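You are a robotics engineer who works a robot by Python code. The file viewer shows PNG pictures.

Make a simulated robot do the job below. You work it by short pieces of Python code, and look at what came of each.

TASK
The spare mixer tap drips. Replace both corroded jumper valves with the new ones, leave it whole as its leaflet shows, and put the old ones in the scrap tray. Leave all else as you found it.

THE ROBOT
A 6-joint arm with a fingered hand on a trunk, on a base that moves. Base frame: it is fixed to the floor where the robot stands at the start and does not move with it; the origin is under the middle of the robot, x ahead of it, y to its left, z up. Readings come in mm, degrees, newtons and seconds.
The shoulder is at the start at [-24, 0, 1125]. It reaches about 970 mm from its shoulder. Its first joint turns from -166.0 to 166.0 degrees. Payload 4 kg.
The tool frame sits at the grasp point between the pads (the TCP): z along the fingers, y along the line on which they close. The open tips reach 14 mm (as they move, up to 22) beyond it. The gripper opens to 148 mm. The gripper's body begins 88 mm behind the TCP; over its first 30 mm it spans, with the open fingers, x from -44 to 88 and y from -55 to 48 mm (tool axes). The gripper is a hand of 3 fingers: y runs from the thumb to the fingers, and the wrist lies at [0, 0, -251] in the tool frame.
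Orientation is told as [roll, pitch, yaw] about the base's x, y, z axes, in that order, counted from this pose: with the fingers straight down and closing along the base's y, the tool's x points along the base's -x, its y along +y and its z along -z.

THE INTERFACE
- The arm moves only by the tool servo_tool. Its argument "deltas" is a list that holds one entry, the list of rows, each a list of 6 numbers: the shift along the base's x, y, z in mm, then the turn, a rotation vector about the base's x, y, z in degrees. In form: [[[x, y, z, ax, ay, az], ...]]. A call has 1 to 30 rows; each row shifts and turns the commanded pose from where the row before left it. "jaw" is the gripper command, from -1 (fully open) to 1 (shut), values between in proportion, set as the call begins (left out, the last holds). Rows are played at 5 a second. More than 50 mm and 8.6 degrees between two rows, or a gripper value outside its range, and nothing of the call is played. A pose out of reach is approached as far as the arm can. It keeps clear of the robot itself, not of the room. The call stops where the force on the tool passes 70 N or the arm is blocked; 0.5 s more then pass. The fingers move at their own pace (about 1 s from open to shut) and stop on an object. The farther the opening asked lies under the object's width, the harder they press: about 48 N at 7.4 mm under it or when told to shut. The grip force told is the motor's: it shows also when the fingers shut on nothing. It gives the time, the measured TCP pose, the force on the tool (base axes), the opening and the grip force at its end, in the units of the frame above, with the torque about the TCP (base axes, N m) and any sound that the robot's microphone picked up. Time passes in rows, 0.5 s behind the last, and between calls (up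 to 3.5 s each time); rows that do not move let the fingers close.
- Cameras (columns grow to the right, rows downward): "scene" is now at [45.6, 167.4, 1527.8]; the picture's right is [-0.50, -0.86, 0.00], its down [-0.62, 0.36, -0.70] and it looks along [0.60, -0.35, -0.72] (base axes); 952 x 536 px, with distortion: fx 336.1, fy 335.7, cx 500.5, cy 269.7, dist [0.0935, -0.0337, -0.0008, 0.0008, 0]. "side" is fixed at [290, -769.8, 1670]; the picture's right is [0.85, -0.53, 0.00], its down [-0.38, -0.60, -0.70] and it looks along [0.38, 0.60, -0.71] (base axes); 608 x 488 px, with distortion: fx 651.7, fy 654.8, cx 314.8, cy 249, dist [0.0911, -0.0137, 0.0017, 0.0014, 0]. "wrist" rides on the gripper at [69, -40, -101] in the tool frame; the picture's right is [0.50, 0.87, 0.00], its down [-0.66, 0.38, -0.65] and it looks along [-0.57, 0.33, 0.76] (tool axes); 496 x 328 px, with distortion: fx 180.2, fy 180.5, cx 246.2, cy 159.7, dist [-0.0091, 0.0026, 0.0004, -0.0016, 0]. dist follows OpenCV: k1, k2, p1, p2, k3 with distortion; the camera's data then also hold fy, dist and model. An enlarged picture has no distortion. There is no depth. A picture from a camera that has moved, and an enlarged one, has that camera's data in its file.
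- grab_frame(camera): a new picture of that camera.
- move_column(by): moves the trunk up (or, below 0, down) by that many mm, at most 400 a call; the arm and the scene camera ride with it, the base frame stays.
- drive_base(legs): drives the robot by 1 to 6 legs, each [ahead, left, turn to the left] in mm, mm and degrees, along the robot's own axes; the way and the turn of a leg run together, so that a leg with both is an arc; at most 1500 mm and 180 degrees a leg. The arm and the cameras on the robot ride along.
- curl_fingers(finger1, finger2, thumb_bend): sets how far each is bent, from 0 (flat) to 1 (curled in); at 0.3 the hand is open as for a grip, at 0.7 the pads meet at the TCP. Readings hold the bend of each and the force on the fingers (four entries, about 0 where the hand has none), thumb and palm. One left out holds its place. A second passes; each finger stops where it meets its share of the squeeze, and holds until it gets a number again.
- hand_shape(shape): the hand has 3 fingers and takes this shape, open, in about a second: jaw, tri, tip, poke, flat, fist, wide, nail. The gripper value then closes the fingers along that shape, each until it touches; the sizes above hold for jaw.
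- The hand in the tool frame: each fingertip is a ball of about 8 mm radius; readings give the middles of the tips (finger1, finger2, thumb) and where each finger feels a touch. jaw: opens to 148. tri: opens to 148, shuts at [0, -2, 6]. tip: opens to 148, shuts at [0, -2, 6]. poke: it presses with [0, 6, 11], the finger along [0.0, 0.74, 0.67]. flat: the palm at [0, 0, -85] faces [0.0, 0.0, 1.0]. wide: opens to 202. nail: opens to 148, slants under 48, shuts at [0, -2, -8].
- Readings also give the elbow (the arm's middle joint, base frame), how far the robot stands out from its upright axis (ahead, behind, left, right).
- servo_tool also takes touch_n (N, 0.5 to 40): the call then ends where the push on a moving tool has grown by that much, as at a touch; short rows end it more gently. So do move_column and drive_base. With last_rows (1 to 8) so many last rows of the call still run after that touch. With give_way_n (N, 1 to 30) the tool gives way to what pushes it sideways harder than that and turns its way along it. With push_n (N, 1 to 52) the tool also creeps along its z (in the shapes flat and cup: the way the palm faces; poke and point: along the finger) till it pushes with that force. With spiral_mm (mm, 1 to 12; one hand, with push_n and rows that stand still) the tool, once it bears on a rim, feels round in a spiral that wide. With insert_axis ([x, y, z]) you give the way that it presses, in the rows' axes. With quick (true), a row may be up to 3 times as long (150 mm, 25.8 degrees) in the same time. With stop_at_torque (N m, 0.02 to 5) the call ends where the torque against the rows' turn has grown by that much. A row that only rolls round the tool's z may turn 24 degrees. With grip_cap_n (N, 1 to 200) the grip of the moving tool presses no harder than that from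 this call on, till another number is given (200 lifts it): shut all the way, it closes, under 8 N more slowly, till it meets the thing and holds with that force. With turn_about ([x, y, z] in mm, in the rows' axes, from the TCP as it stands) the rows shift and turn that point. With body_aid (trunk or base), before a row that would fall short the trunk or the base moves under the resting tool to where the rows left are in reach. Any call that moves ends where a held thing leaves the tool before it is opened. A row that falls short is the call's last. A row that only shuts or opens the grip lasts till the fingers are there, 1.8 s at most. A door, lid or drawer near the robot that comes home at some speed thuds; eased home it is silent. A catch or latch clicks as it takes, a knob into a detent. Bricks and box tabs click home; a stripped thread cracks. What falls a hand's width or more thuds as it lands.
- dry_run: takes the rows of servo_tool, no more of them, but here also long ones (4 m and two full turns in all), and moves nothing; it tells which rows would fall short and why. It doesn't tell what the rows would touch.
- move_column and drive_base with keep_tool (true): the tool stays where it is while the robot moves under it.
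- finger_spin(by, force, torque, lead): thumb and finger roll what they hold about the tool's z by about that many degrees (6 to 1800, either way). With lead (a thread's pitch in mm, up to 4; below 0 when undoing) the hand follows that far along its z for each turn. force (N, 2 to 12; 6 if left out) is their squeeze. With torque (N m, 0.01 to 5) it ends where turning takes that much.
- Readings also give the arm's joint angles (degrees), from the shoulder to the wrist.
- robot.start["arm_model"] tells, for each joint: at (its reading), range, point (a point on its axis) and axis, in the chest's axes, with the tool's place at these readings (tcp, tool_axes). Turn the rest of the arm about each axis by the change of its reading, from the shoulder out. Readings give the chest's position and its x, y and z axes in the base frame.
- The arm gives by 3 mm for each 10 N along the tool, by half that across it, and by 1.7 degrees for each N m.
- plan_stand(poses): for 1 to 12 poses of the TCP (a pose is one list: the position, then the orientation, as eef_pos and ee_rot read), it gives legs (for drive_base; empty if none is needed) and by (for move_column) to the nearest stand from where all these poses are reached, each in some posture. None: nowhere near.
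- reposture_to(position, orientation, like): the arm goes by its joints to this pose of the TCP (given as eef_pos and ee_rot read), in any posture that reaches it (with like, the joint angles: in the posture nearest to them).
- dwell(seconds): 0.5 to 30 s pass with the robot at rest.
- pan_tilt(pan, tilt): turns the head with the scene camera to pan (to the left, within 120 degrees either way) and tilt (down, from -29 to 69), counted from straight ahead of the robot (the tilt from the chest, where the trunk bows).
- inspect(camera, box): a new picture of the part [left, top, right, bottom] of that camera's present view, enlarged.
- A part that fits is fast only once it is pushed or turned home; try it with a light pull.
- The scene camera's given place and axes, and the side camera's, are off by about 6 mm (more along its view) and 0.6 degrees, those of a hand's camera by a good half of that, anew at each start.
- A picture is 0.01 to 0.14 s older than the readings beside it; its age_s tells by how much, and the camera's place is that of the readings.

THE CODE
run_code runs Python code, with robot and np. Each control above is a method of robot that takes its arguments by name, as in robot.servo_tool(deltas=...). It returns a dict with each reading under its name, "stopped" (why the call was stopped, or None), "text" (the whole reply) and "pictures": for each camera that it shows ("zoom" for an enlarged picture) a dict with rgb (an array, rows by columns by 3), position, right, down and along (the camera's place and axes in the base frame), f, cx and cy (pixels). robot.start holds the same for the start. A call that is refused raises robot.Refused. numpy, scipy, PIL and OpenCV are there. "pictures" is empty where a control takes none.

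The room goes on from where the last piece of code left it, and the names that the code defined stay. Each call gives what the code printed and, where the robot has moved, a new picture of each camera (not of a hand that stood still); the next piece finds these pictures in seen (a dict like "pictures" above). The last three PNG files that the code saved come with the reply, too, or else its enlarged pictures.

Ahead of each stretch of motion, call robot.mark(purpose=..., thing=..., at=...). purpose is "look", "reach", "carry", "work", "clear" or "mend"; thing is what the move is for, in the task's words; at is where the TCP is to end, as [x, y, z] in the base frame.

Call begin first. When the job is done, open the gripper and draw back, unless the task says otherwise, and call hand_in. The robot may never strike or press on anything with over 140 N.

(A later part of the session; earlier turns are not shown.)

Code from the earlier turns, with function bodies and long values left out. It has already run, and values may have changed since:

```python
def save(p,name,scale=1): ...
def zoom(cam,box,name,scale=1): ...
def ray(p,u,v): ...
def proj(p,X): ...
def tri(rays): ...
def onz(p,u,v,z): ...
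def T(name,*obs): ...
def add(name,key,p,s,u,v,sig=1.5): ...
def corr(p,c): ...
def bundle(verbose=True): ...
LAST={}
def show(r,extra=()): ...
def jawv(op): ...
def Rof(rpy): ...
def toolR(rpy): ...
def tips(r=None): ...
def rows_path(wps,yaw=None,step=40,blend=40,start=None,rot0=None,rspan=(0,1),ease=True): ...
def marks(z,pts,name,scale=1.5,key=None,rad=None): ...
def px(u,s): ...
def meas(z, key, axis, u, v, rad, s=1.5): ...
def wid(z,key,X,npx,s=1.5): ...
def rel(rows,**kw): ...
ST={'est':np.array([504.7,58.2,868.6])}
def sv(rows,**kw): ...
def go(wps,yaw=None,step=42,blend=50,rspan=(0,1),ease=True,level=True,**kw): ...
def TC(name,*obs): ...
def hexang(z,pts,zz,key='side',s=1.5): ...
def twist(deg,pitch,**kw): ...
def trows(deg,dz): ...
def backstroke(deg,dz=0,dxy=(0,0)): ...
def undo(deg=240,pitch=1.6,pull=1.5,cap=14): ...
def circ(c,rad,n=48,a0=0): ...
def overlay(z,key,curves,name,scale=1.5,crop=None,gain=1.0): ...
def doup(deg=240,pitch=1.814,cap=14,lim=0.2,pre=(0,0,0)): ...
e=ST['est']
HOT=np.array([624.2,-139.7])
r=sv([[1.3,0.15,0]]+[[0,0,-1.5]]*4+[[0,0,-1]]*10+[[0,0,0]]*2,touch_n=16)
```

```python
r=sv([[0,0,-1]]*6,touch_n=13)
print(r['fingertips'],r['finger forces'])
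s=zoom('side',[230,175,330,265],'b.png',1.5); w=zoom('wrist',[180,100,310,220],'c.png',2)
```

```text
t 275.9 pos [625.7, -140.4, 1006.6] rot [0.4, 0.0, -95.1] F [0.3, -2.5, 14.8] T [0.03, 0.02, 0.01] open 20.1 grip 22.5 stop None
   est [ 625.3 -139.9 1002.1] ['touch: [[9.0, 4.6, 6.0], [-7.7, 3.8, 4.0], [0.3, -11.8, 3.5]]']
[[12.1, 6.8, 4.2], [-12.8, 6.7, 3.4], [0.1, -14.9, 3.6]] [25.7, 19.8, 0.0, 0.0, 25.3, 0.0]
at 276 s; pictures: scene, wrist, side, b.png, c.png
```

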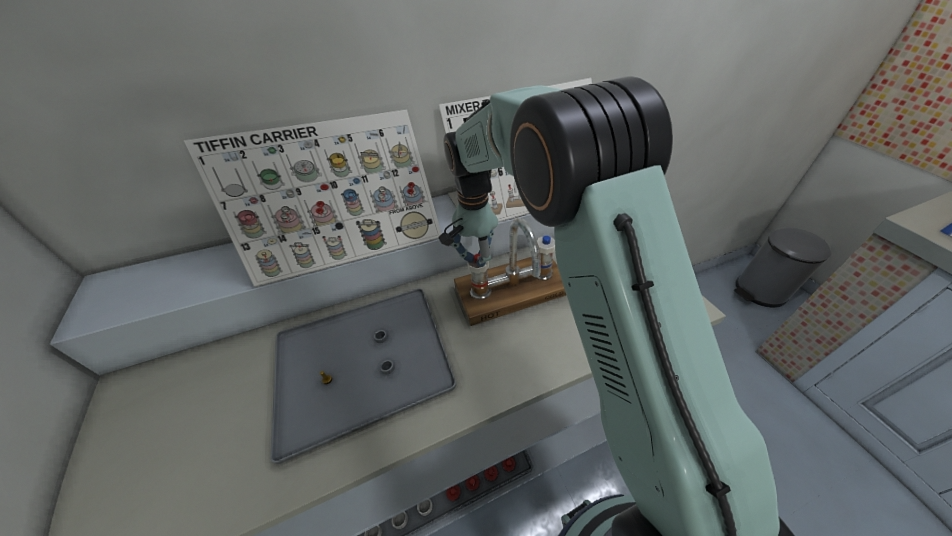

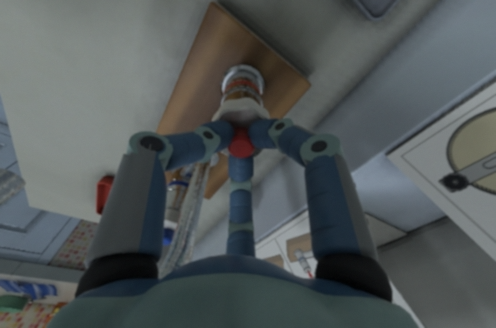

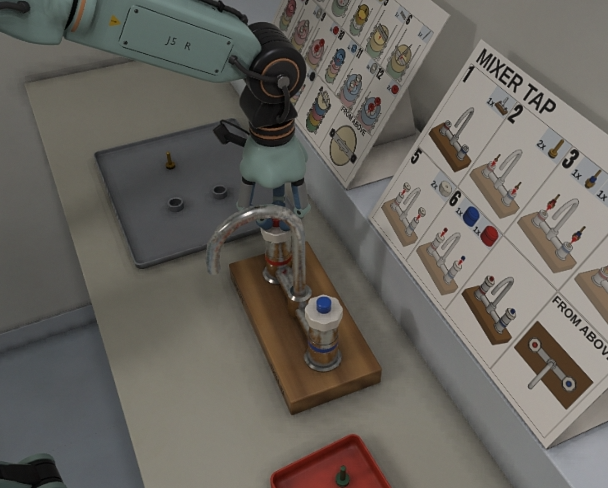

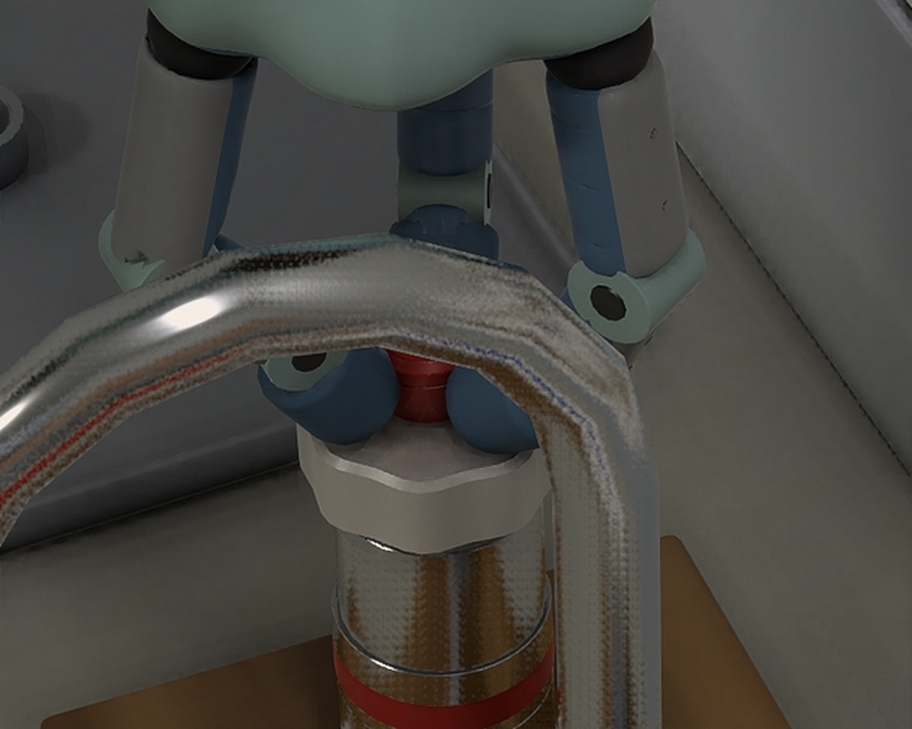

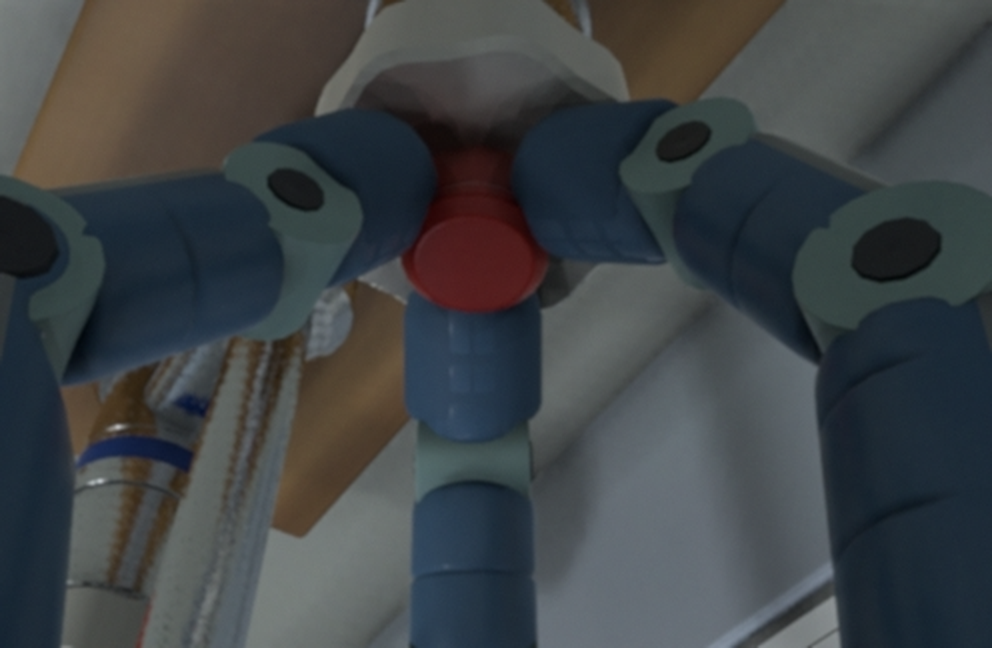

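```python
for i in range(3):
    r=sv([[0,-0.1,-1.5]]*2,grip_cap_n=26)
    print(r['fingertips'],r['finger forces'])
    if 'heard' in r['text'] or r['ft_force'][2]>27: break
s=zoom('side',[230,175,330,265],'b.png',1.5); w=zoom('wrist',[180,100,310,220],'c.png',2)
```

```text
t 276.4 pos [625.6, -140.4, 1006.2] rot [0.4, 0.0, -95.2] F [-1.6, -2.1, 22.3] T [0.07, 0.06, 0.0] open 20.6 grip 26.1 stop None
   est [ 625.4 -140.2 1001.2] ['touch: [[9.0, 4.9, 5.1], [-7.8, 4.5, 4.0], [1.5, -11.0, 5.4]]']
[[12.1, 6.8, 4.2], [-12.8, 6.7, 3.4], [0.1, -14.9, 3.6]] [33.6, 26.0, 0.0, 0.1, 32.9, 0.0]
t 277.0 pos [625.8, -139.8, 1005.2] rot [0.4, 0.1, -95.2] F [-2.1, 0.9, 30.0] T [0.11, 0.11, 0.04] open 20.9 grip 26.4 stop None
   est [ 625.5 -140.2 1000.3] ['touch: [[9.1, 5.3, 4.4], [-7.6, 4.1, 3.8], [-0.7, -12.0, 4.7]]']
[[12.1, 6.8, 4.2], [-10.3, 5.7, 4.2], [0.0, -15.3, 3.1]] [37.6, 28.8, 0.0, 0.0, 36.9, 0.0]
at 277 s; pictures: scene, wrist, side, b.png, c.png
```

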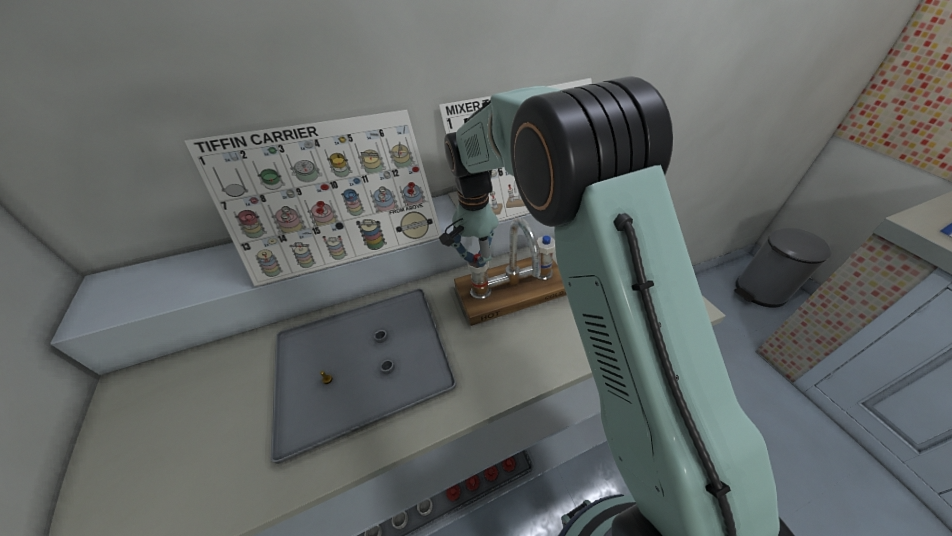

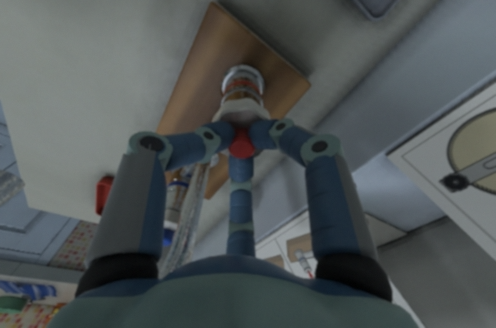

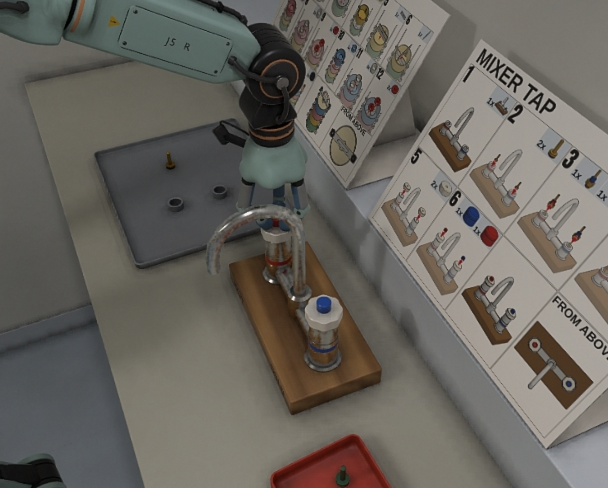

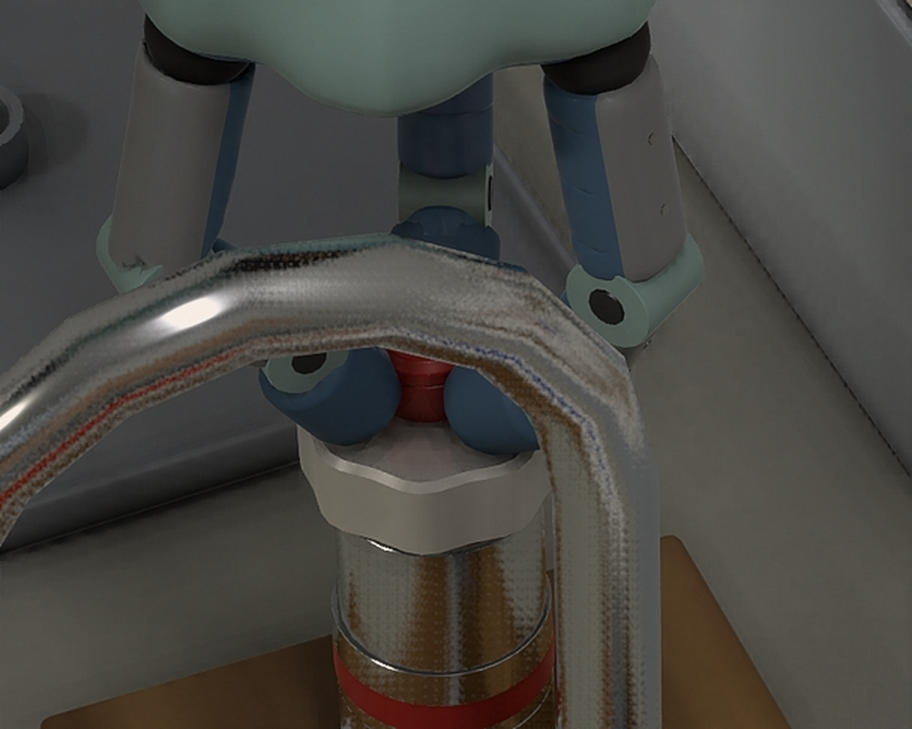

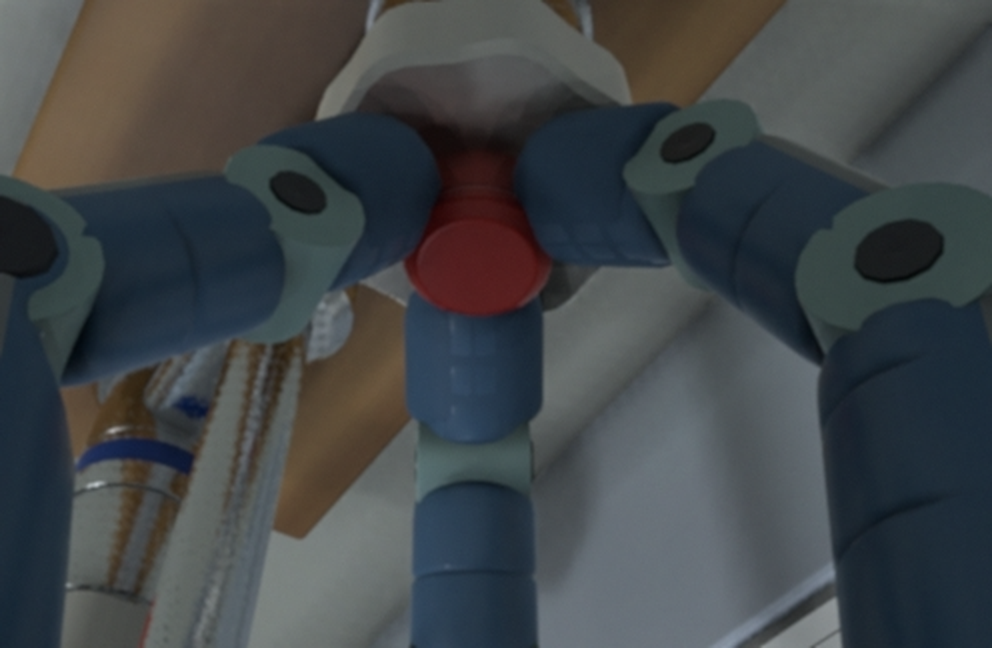

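```python
r=sv([[0,0.1,5],[0,0,5],[0,0,3],[0,0,0],[0,0,0]],grip_cap_n=20)
for i in range(3):
    if r['mean force'][2]<-2: break
    r=sv([[0,0,1.3],[0,0,0],[0,0,0],[0,0,0]])
    s=zoom('side',[230,175,330,265],['a.png','b.png','c.png'][i],1.5)
print(r['text'])
```

```text
t 278.1 pos [624.9, -139.9, 1006.4] rot [0.1, 0.2, -95.1] F [-0.5, -0.1, 3.8] T [0.0, 0.01, 0.03] open 20.3 grip 20.1 stop None
   est [ 625.3 -140.  1011.2] ['mean force: [0.24, -0.6, 2.92]', 'touch: [[8.9, 4.9, 3.2], [-7.1, 4.6, 3.1], [0.3, -11.4, 2.7]]']
t 279.0 pos [625.4, -141.0, 1007.7] rot [0.1, 0.1, -95.1] F [1.1, -0.9, 0.2] T [-0.02, 0.01, 0.03] open 20.2 grip 20.4 stop None
   est [ 625.4 -140.3 1011.1] ['mean force: [0.01, -0.93, 0.34]', 'touch: [[8.8, 4.8, 3.5], [-8.0, 3.9, 3.1], [1.2, -11.2, 3.1]]']
t 279.9 pos [625.3, -140.7, 1007.6] rot [0.0, 0.1, -95.1] F [-0.7, -2.4, -0.1] T [-0.02, 0.04, 0.03] open 20.3 grip 19.7 stop None
   est [ 625.3 -140.4 1010.9] ['mean force: [-1.03, -2.12, -0.82]', 'touch: [[8.8, 5.0, 3.3], [-6.9, 3.9, 2.4], [0.9, -11.3, 3.1]]']
t 280.8 pos [625.1, -140.4, 1009.9] rot [0.1, 0.1, -95.1] F [0.3, 0.1, 0.1] T [0.01, -0.01, 0.0] open 19.1 grip 17.1 stop None
   est [ 625.3 -140.4 1011.5] ['mean force: [-0.65, -0.71, -0.25]', 'touch: [[9.2, 4.5, 3.7], [-6.7, 3.9, 4.3], [1.0, -11.2, 3.9]]']
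time: 280.8
eef_pos: [625.1, -140.4, 1009.9]
ee_rot: [0.1, 0.1, -95.1]
ft_force: [0.3, 0.1, 0.1]
mean force: [-0.65, -0.71, -0.25]
ft_torque: [0.01, -0.01, 0.0]
opening: 19.1
finger_force: 17.1
shape: tip
bend: [0.67, 0.68, 0.65]
finger forces: [15.2, 13.9, 0.1, 0.0, 14.7, 0.0]
fingertips: [[12.6, 6.1, 5.3], [-11.7, 6.3, 4.1], [0.3, -15.2, 5.6]]
touch: [[9.2, 4.5, 3.7], [-6.7, 3.9, 4.3], [1.0, -11.2, 3.9]]
joint angles: [7.2, 30.3, 0.0, 81.7, 1.1, 60.4, -2.6]
elbow: [308.3, -97.4, 1397.6]
joints allow a turn about the tool's z of: [170.0, -170.0]
trunk travel left (down, up): [-275.0, 42.0]
robot x, y, heading: [74.4, -68.6, 0.0]
stands out: [600.0, 278.0, 360.0, 260.0]
chest position: [22.0, -70.0, 1129.8]
chest axes: [[0.9912, 0.0001, -0.1322], [-0.0001, 1.0, 0.0], [0.1322, 0.0, 0.9912]]
head pan, tilt: [-30.2, 45.7]
at 281 s; pictures: scene, wrist, side, a.png, b.png, c.png
```

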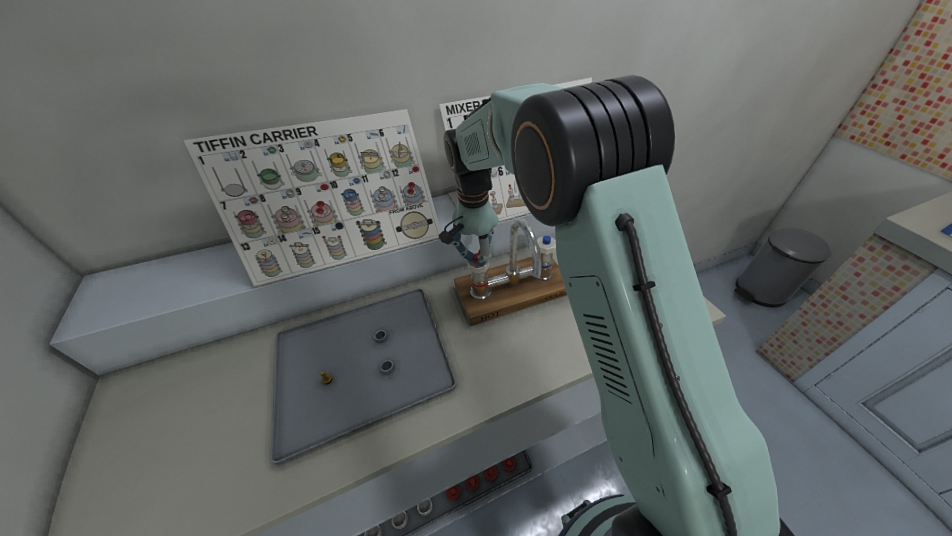

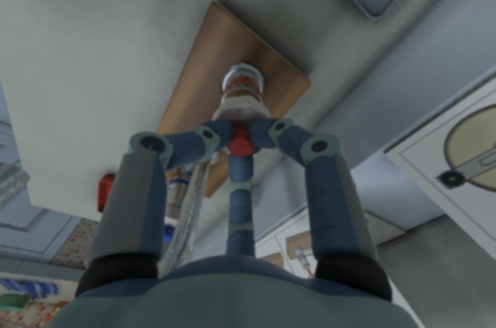

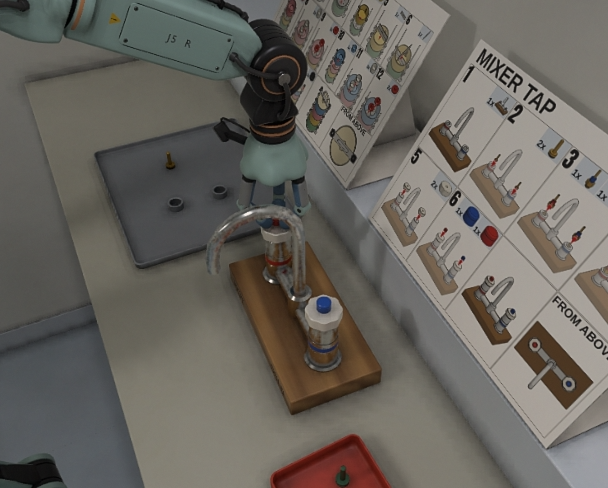

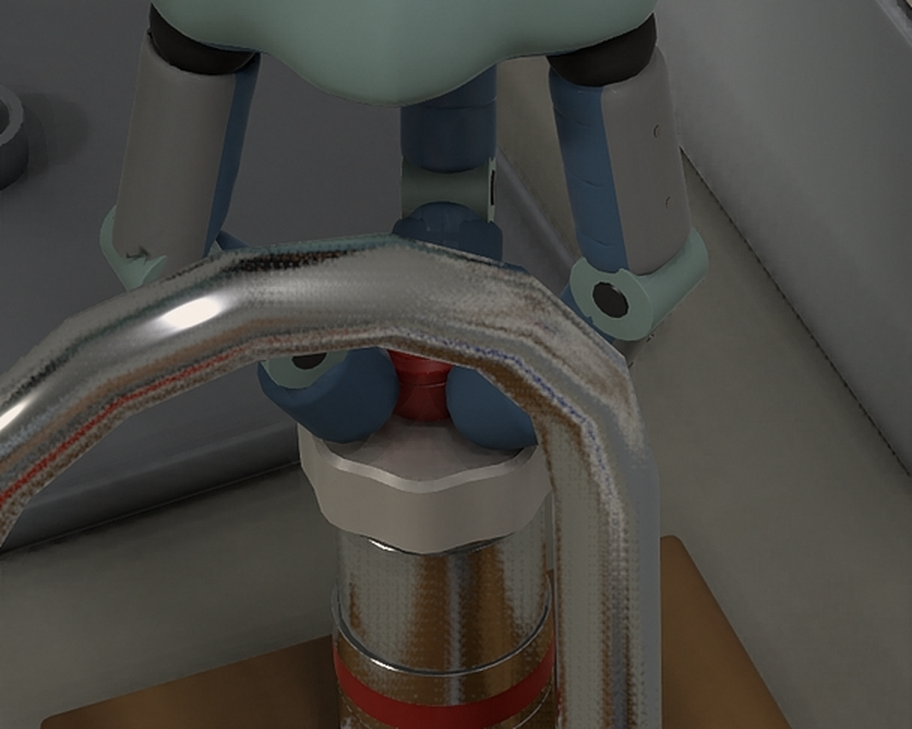

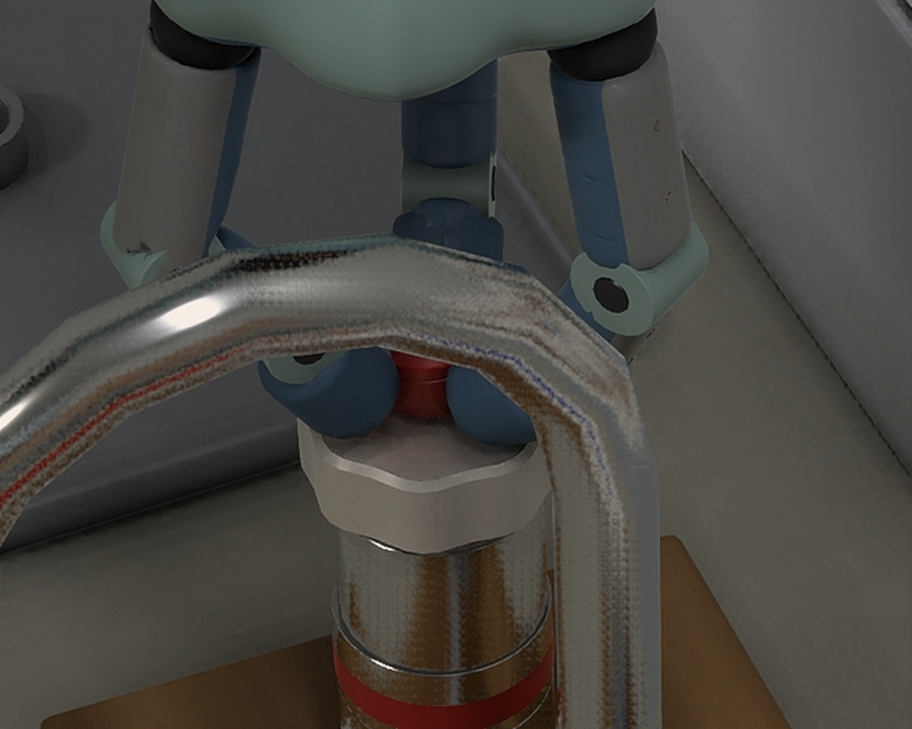

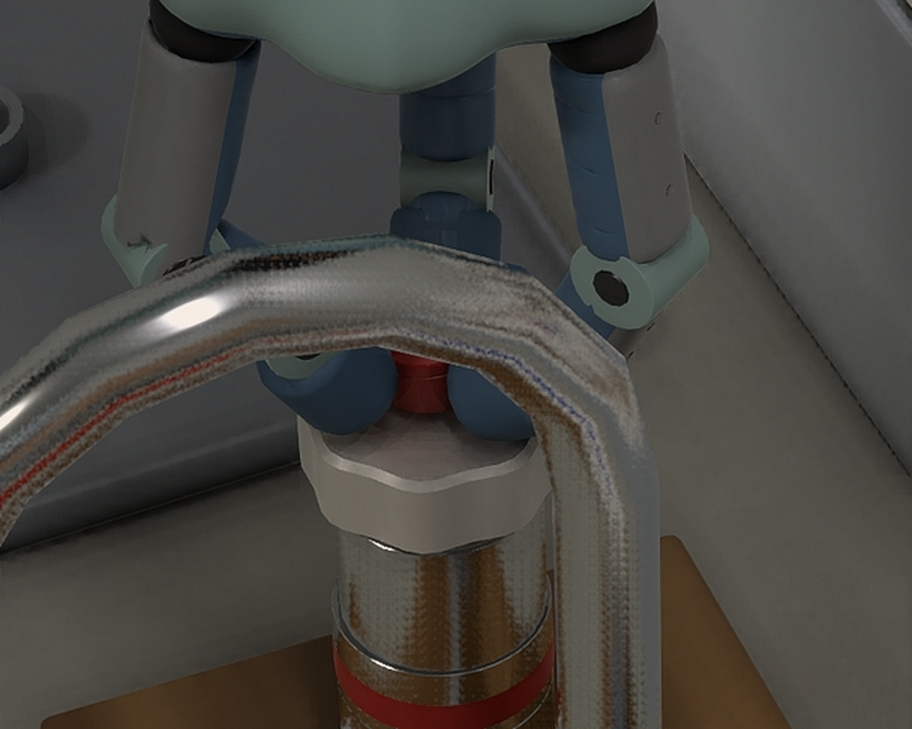

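```python
robot.mark(purpose='mend',thing='red cap of the hot side',at=[625,-140,1022])
ST['est'][2]=1010.2
r=sv([[0,0,4],[0,0,5],[0,0,3]])
print(r['fingertips'])
s=zoom('side',[235,185,325,255],'a.png',2); w=zoom('wrist',[205,100,285,170],'b.png',2); c=zoom('scene',[435,230,520,285],'c.png',1.5)
```

```text
t 281.7 pos [626.0, -140.2, 1022.6] rot [0.1, 0.1, -95.1] F [0.0, 0.1, 0.8] T [-0.01, 0.02, 0.0] open 19.5 grip 18.2 stop None
   est [ 625.5 -140.4 1022.3] ['touch: [[9.7, 4.1, 3.8], [-7.4, 3.6, 2.8], [0.7, -10.9, 4.5]]']
[[12.6, 6.1, 5.3], [-11.7, 6.3, 4.1], [0.3, -15.2, 5.6]]
at 282 s; pictures: scene, wrist, side, a.png, b.png, c.png
```

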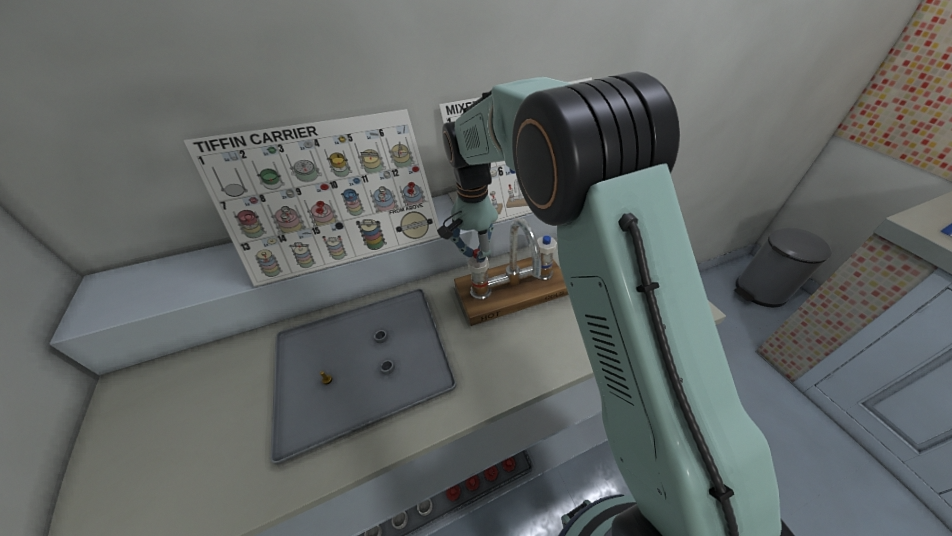

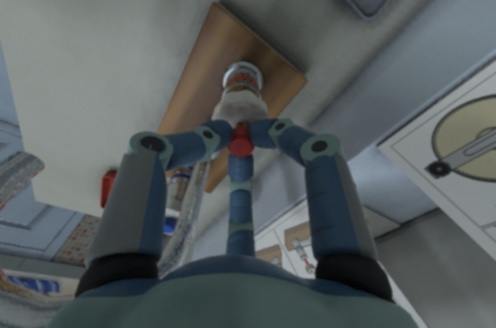

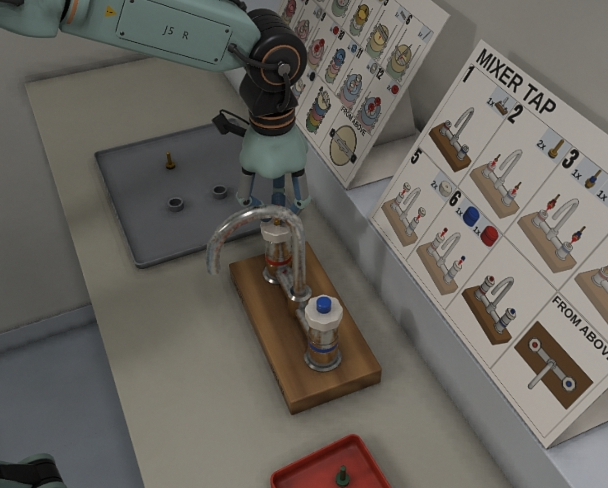

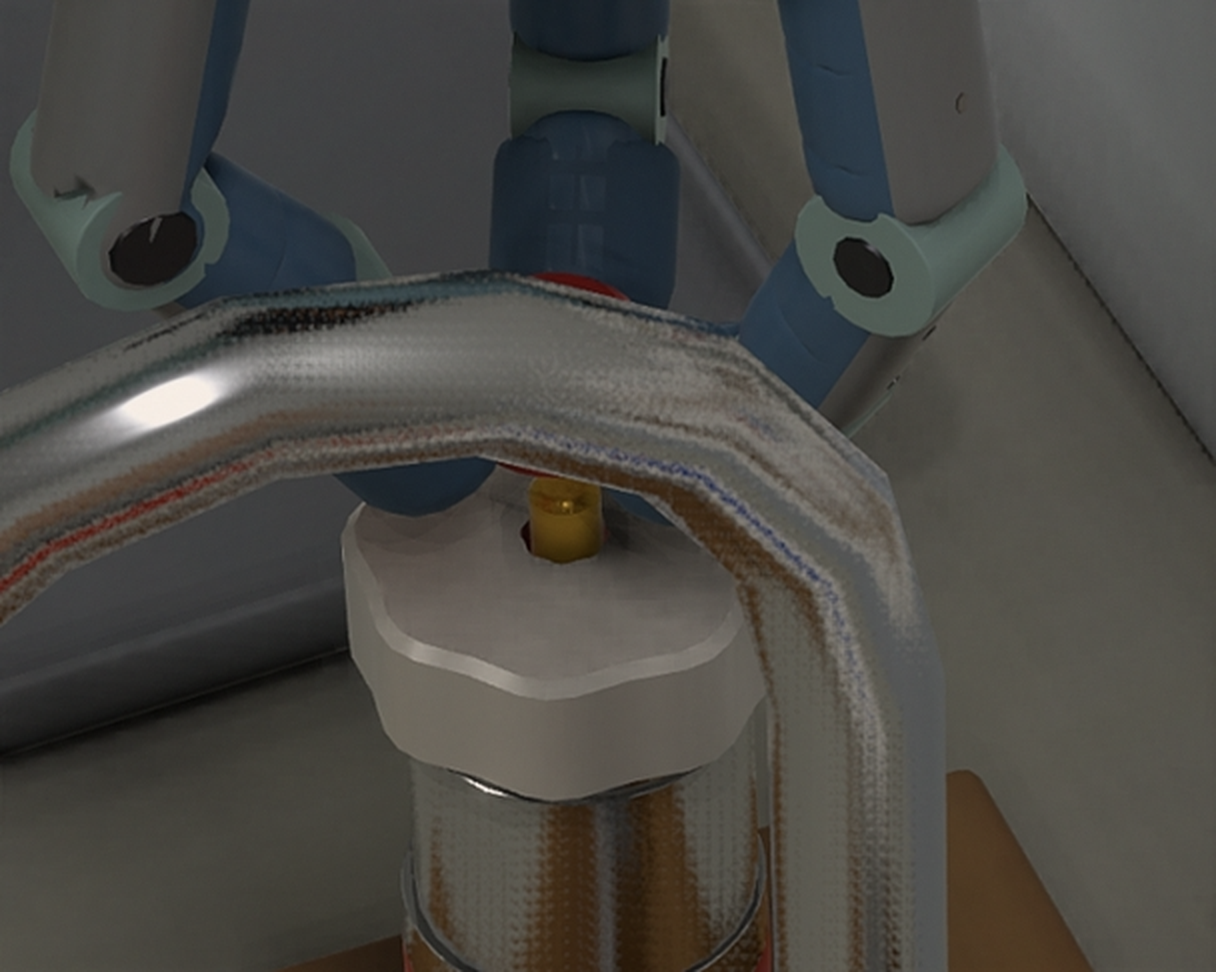

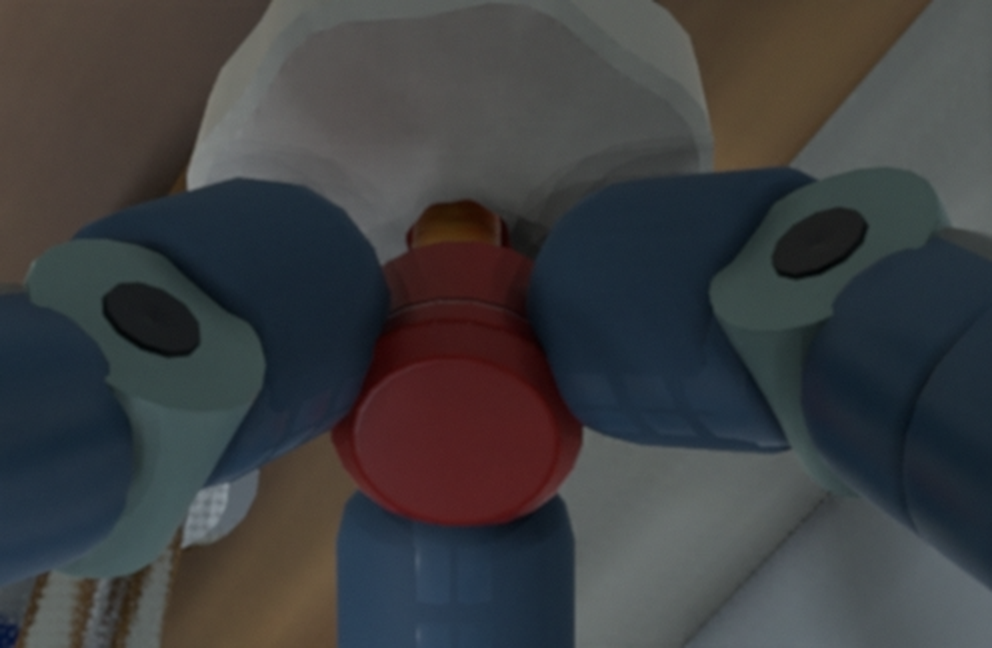

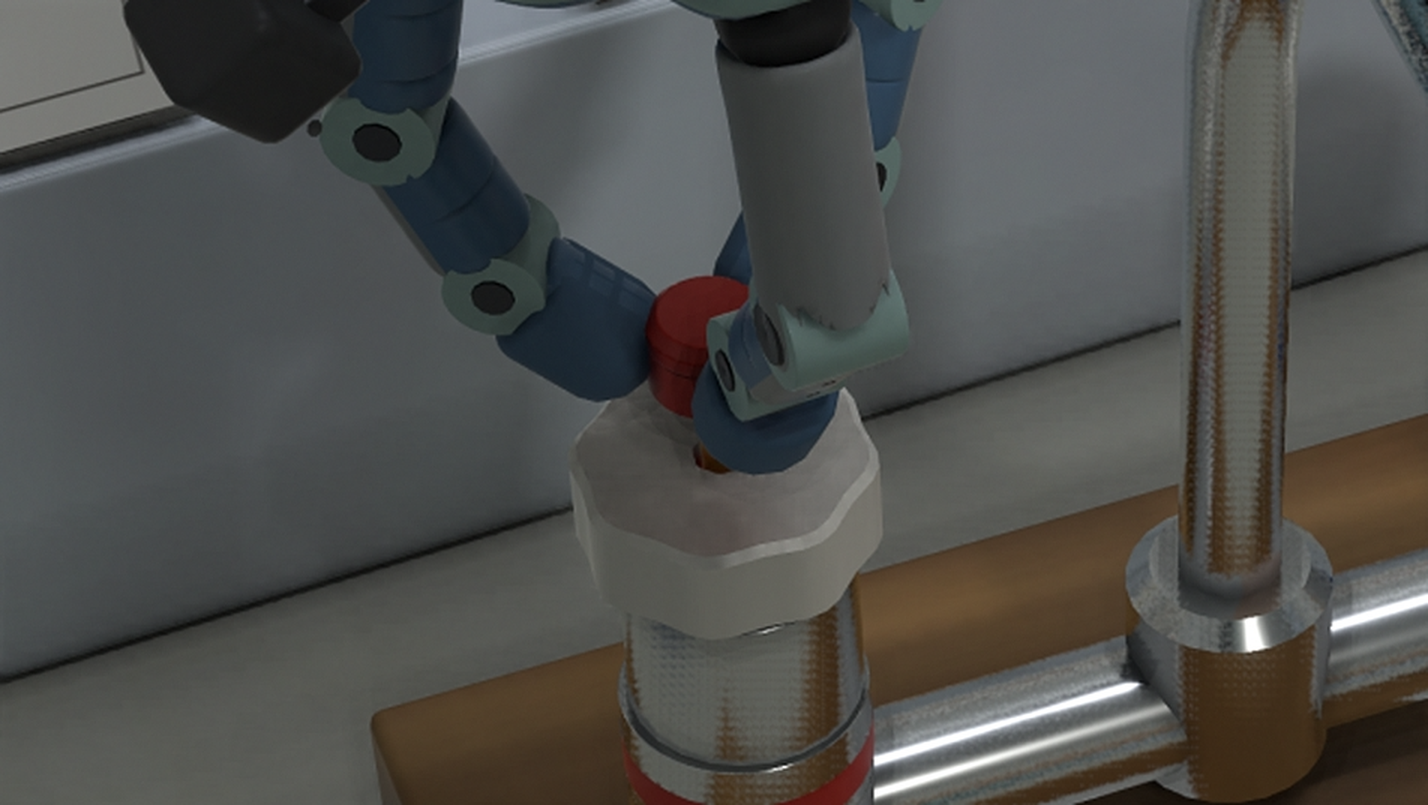

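```python
import inspect as _i
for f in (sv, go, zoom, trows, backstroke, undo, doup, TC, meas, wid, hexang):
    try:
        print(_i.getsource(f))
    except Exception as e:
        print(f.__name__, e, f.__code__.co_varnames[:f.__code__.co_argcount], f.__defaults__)
print(ST)
print({k:v for k,v in LAST.items() if k not in('pictures','text')} if isinstance(LAST,dict) else LAST)
a=zoom('side',[230,175,330,265],'s1',1.5)
b=zoom('wrist',[160,90,330,220],'w1',2)
```

```text
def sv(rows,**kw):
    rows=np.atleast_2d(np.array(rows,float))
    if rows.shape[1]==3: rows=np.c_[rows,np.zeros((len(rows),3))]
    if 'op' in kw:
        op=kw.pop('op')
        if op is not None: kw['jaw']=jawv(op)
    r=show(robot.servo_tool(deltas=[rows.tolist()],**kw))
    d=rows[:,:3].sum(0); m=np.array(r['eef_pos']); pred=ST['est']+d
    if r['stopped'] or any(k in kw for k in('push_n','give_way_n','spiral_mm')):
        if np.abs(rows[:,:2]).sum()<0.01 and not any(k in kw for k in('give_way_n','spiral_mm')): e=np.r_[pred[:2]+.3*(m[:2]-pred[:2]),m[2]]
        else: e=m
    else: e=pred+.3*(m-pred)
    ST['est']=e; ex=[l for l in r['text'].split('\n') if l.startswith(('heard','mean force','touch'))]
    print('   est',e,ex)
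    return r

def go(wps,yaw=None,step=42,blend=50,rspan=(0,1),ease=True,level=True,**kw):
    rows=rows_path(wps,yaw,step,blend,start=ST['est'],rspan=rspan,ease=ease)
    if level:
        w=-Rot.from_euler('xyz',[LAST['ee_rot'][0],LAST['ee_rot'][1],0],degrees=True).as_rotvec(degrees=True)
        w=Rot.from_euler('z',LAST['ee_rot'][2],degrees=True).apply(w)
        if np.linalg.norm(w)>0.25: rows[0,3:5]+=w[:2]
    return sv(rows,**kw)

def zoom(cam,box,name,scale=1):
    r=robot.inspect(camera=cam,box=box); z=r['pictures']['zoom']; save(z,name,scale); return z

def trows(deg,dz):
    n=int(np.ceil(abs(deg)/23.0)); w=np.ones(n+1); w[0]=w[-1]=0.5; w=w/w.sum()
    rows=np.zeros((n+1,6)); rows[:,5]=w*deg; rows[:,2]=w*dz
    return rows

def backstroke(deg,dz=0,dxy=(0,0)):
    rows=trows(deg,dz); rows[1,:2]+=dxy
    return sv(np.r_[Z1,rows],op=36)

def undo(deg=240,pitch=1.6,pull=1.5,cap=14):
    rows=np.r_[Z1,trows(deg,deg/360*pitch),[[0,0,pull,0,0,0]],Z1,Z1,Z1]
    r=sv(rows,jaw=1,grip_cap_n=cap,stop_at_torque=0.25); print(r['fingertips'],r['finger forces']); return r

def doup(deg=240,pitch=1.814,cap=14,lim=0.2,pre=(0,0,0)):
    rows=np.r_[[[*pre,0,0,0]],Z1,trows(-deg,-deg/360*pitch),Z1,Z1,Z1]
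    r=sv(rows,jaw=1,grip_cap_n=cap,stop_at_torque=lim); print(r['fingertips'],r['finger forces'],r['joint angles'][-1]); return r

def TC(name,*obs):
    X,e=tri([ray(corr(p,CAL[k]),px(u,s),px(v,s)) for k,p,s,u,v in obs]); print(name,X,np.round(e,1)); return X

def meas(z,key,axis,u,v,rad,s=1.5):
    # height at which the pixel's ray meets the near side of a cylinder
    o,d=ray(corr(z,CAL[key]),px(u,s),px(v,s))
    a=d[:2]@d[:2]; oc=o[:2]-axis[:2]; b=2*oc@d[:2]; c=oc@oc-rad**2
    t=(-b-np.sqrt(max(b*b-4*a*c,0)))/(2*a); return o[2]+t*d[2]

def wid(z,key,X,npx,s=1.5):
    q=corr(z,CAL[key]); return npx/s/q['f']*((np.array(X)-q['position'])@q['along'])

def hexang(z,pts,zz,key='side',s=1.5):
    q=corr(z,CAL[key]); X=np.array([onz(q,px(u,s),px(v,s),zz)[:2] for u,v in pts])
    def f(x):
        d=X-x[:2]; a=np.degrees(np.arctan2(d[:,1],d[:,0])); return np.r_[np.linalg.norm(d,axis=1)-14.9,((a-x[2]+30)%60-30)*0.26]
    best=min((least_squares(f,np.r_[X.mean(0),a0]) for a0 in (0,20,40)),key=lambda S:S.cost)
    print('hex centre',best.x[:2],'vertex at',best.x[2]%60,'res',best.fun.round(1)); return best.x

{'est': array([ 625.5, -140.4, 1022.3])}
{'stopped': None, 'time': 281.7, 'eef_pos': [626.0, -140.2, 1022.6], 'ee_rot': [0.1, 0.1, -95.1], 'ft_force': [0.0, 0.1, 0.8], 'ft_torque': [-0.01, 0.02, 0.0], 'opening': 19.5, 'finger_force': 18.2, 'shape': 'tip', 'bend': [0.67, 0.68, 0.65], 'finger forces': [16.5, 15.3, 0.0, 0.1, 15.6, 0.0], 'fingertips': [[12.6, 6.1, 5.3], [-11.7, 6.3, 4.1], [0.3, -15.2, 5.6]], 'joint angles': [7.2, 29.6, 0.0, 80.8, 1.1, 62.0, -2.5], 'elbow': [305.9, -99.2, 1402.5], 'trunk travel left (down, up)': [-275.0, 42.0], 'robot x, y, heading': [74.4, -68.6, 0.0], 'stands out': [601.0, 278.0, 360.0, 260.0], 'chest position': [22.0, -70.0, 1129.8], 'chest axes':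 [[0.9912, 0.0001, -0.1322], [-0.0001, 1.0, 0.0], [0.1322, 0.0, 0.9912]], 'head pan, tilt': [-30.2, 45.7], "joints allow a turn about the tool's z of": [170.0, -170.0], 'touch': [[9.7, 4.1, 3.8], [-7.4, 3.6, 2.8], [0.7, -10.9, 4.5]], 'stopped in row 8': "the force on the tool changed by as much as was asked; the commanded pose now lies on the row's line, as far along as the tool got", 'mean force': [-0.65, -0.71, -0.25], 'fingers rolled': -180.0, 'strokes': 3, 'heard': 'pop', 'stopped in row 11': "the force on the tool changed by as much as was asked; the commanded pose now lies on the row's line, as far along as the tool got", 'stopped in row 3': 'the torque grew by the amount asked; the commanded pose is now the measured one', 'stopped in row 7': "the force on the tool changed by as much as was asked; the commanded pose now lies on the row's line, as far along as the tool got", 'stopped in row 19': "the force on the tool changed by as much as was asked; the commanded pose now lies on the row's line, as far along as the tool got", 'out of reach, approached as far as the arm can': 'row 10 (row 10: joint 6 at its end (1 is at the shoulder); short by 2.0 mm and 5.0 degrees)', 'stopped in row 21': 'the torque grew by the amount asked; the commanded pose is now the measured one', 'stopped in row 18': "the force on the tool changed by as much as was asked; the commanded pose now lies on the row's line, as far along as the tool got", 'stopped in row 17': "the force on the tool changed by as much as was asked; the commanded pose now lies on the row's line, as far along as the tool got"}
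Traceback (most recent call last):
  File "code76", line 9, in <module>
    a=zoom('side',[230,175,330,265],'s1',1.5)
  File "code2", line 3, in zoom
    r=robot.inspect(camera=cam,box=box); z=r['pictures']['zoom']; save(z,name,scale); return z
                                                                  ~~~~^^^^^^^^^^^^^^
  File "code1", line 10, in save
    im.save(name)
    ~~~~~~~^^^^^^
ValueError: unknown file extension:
at 282 s; pictures: 370_zoom.png
```

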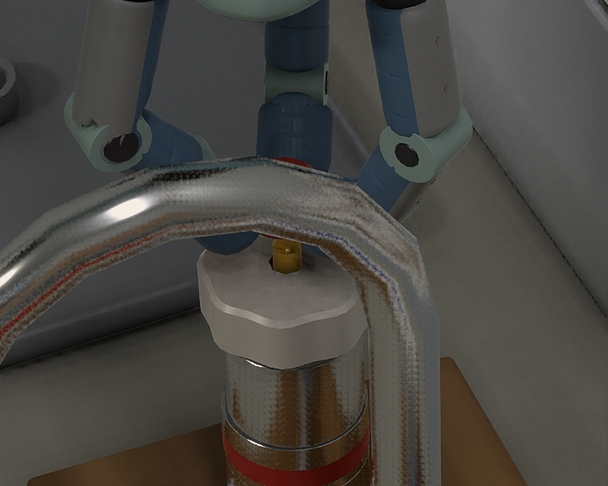

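```python
import os
print(sorted(os.listdir('.'))[-80:])
b=zoom('wrist',[160,90,330,220],'w1.png',2)
s=robot.grab_frame(camera='scene')['pictures']['scene']; save(s,'sc.png',1.5)
s=robot.grab_frame(camera='side')['pictures']['side']; save(s,'sd.png',1.5)
```

```text
['.link', '.mark', '.new', '.shown', 'a.png', 'b.png', 'c.png', 'now.json', 'pics', 'printed.txt']
at 282 s; pictures: w1.png, sc.png, sd.png
```

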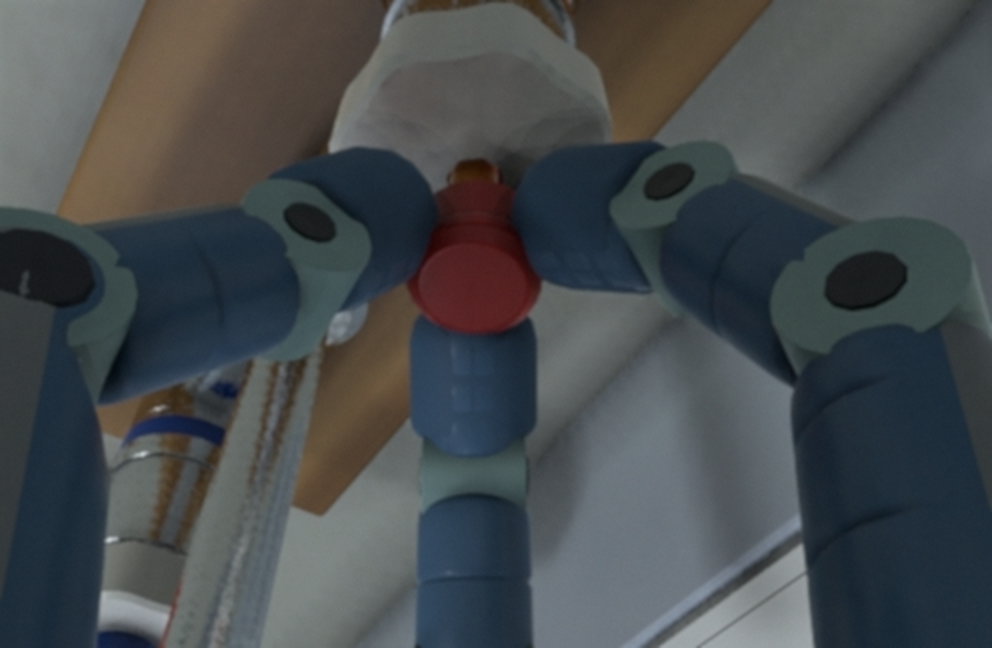

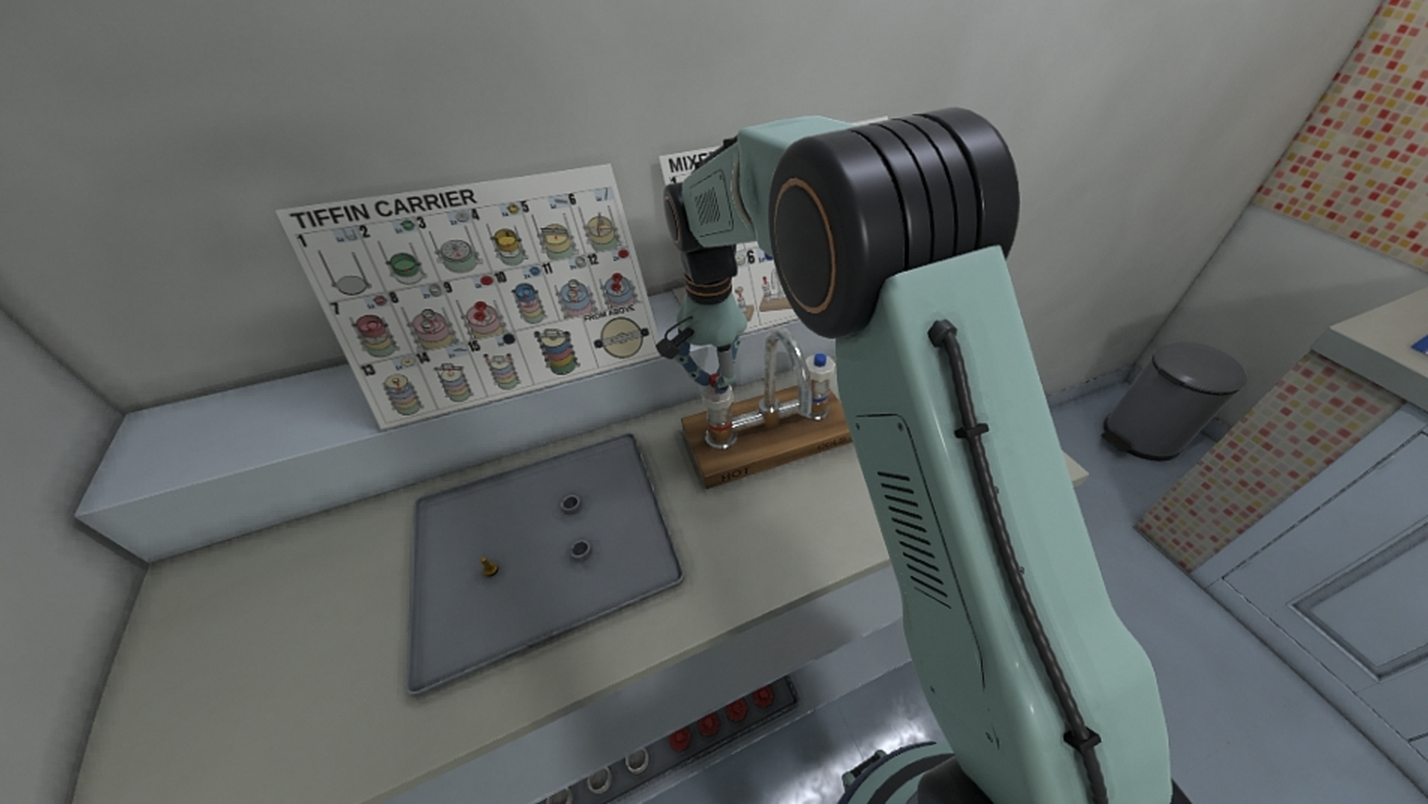

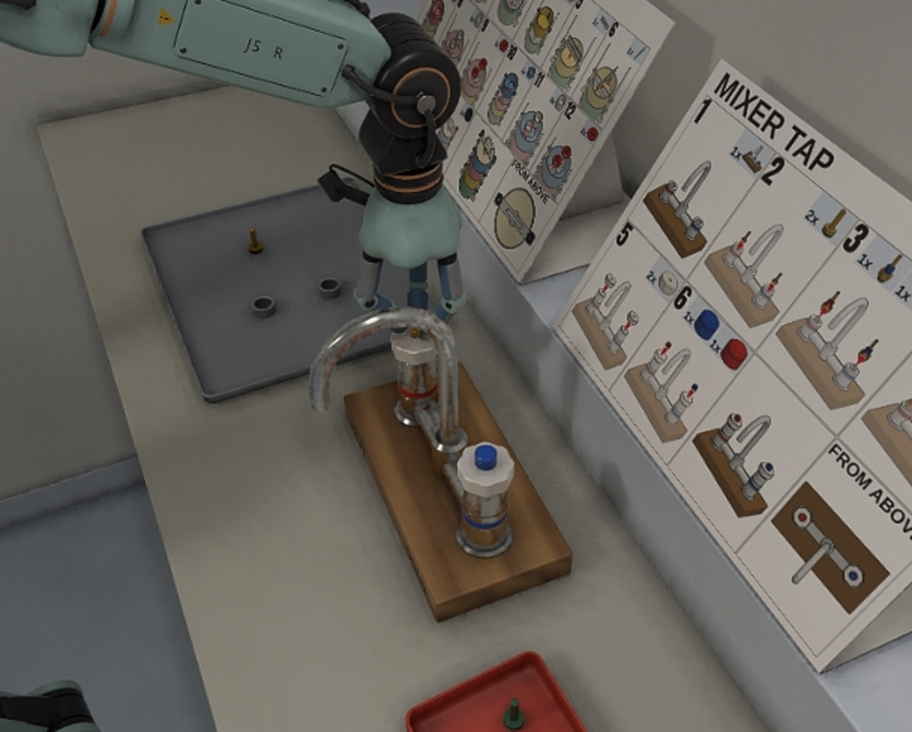

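```python
a=zoom('side',[395,190,530,350],'a.png',2)
b=zoom('side',[255,205,300,245],'b.png',1.5)
c=zoom('side',[300,280,350,340],'c.png',1.5)
```

```text
at 282 s; pictures: a.png, b.png, c.png
```

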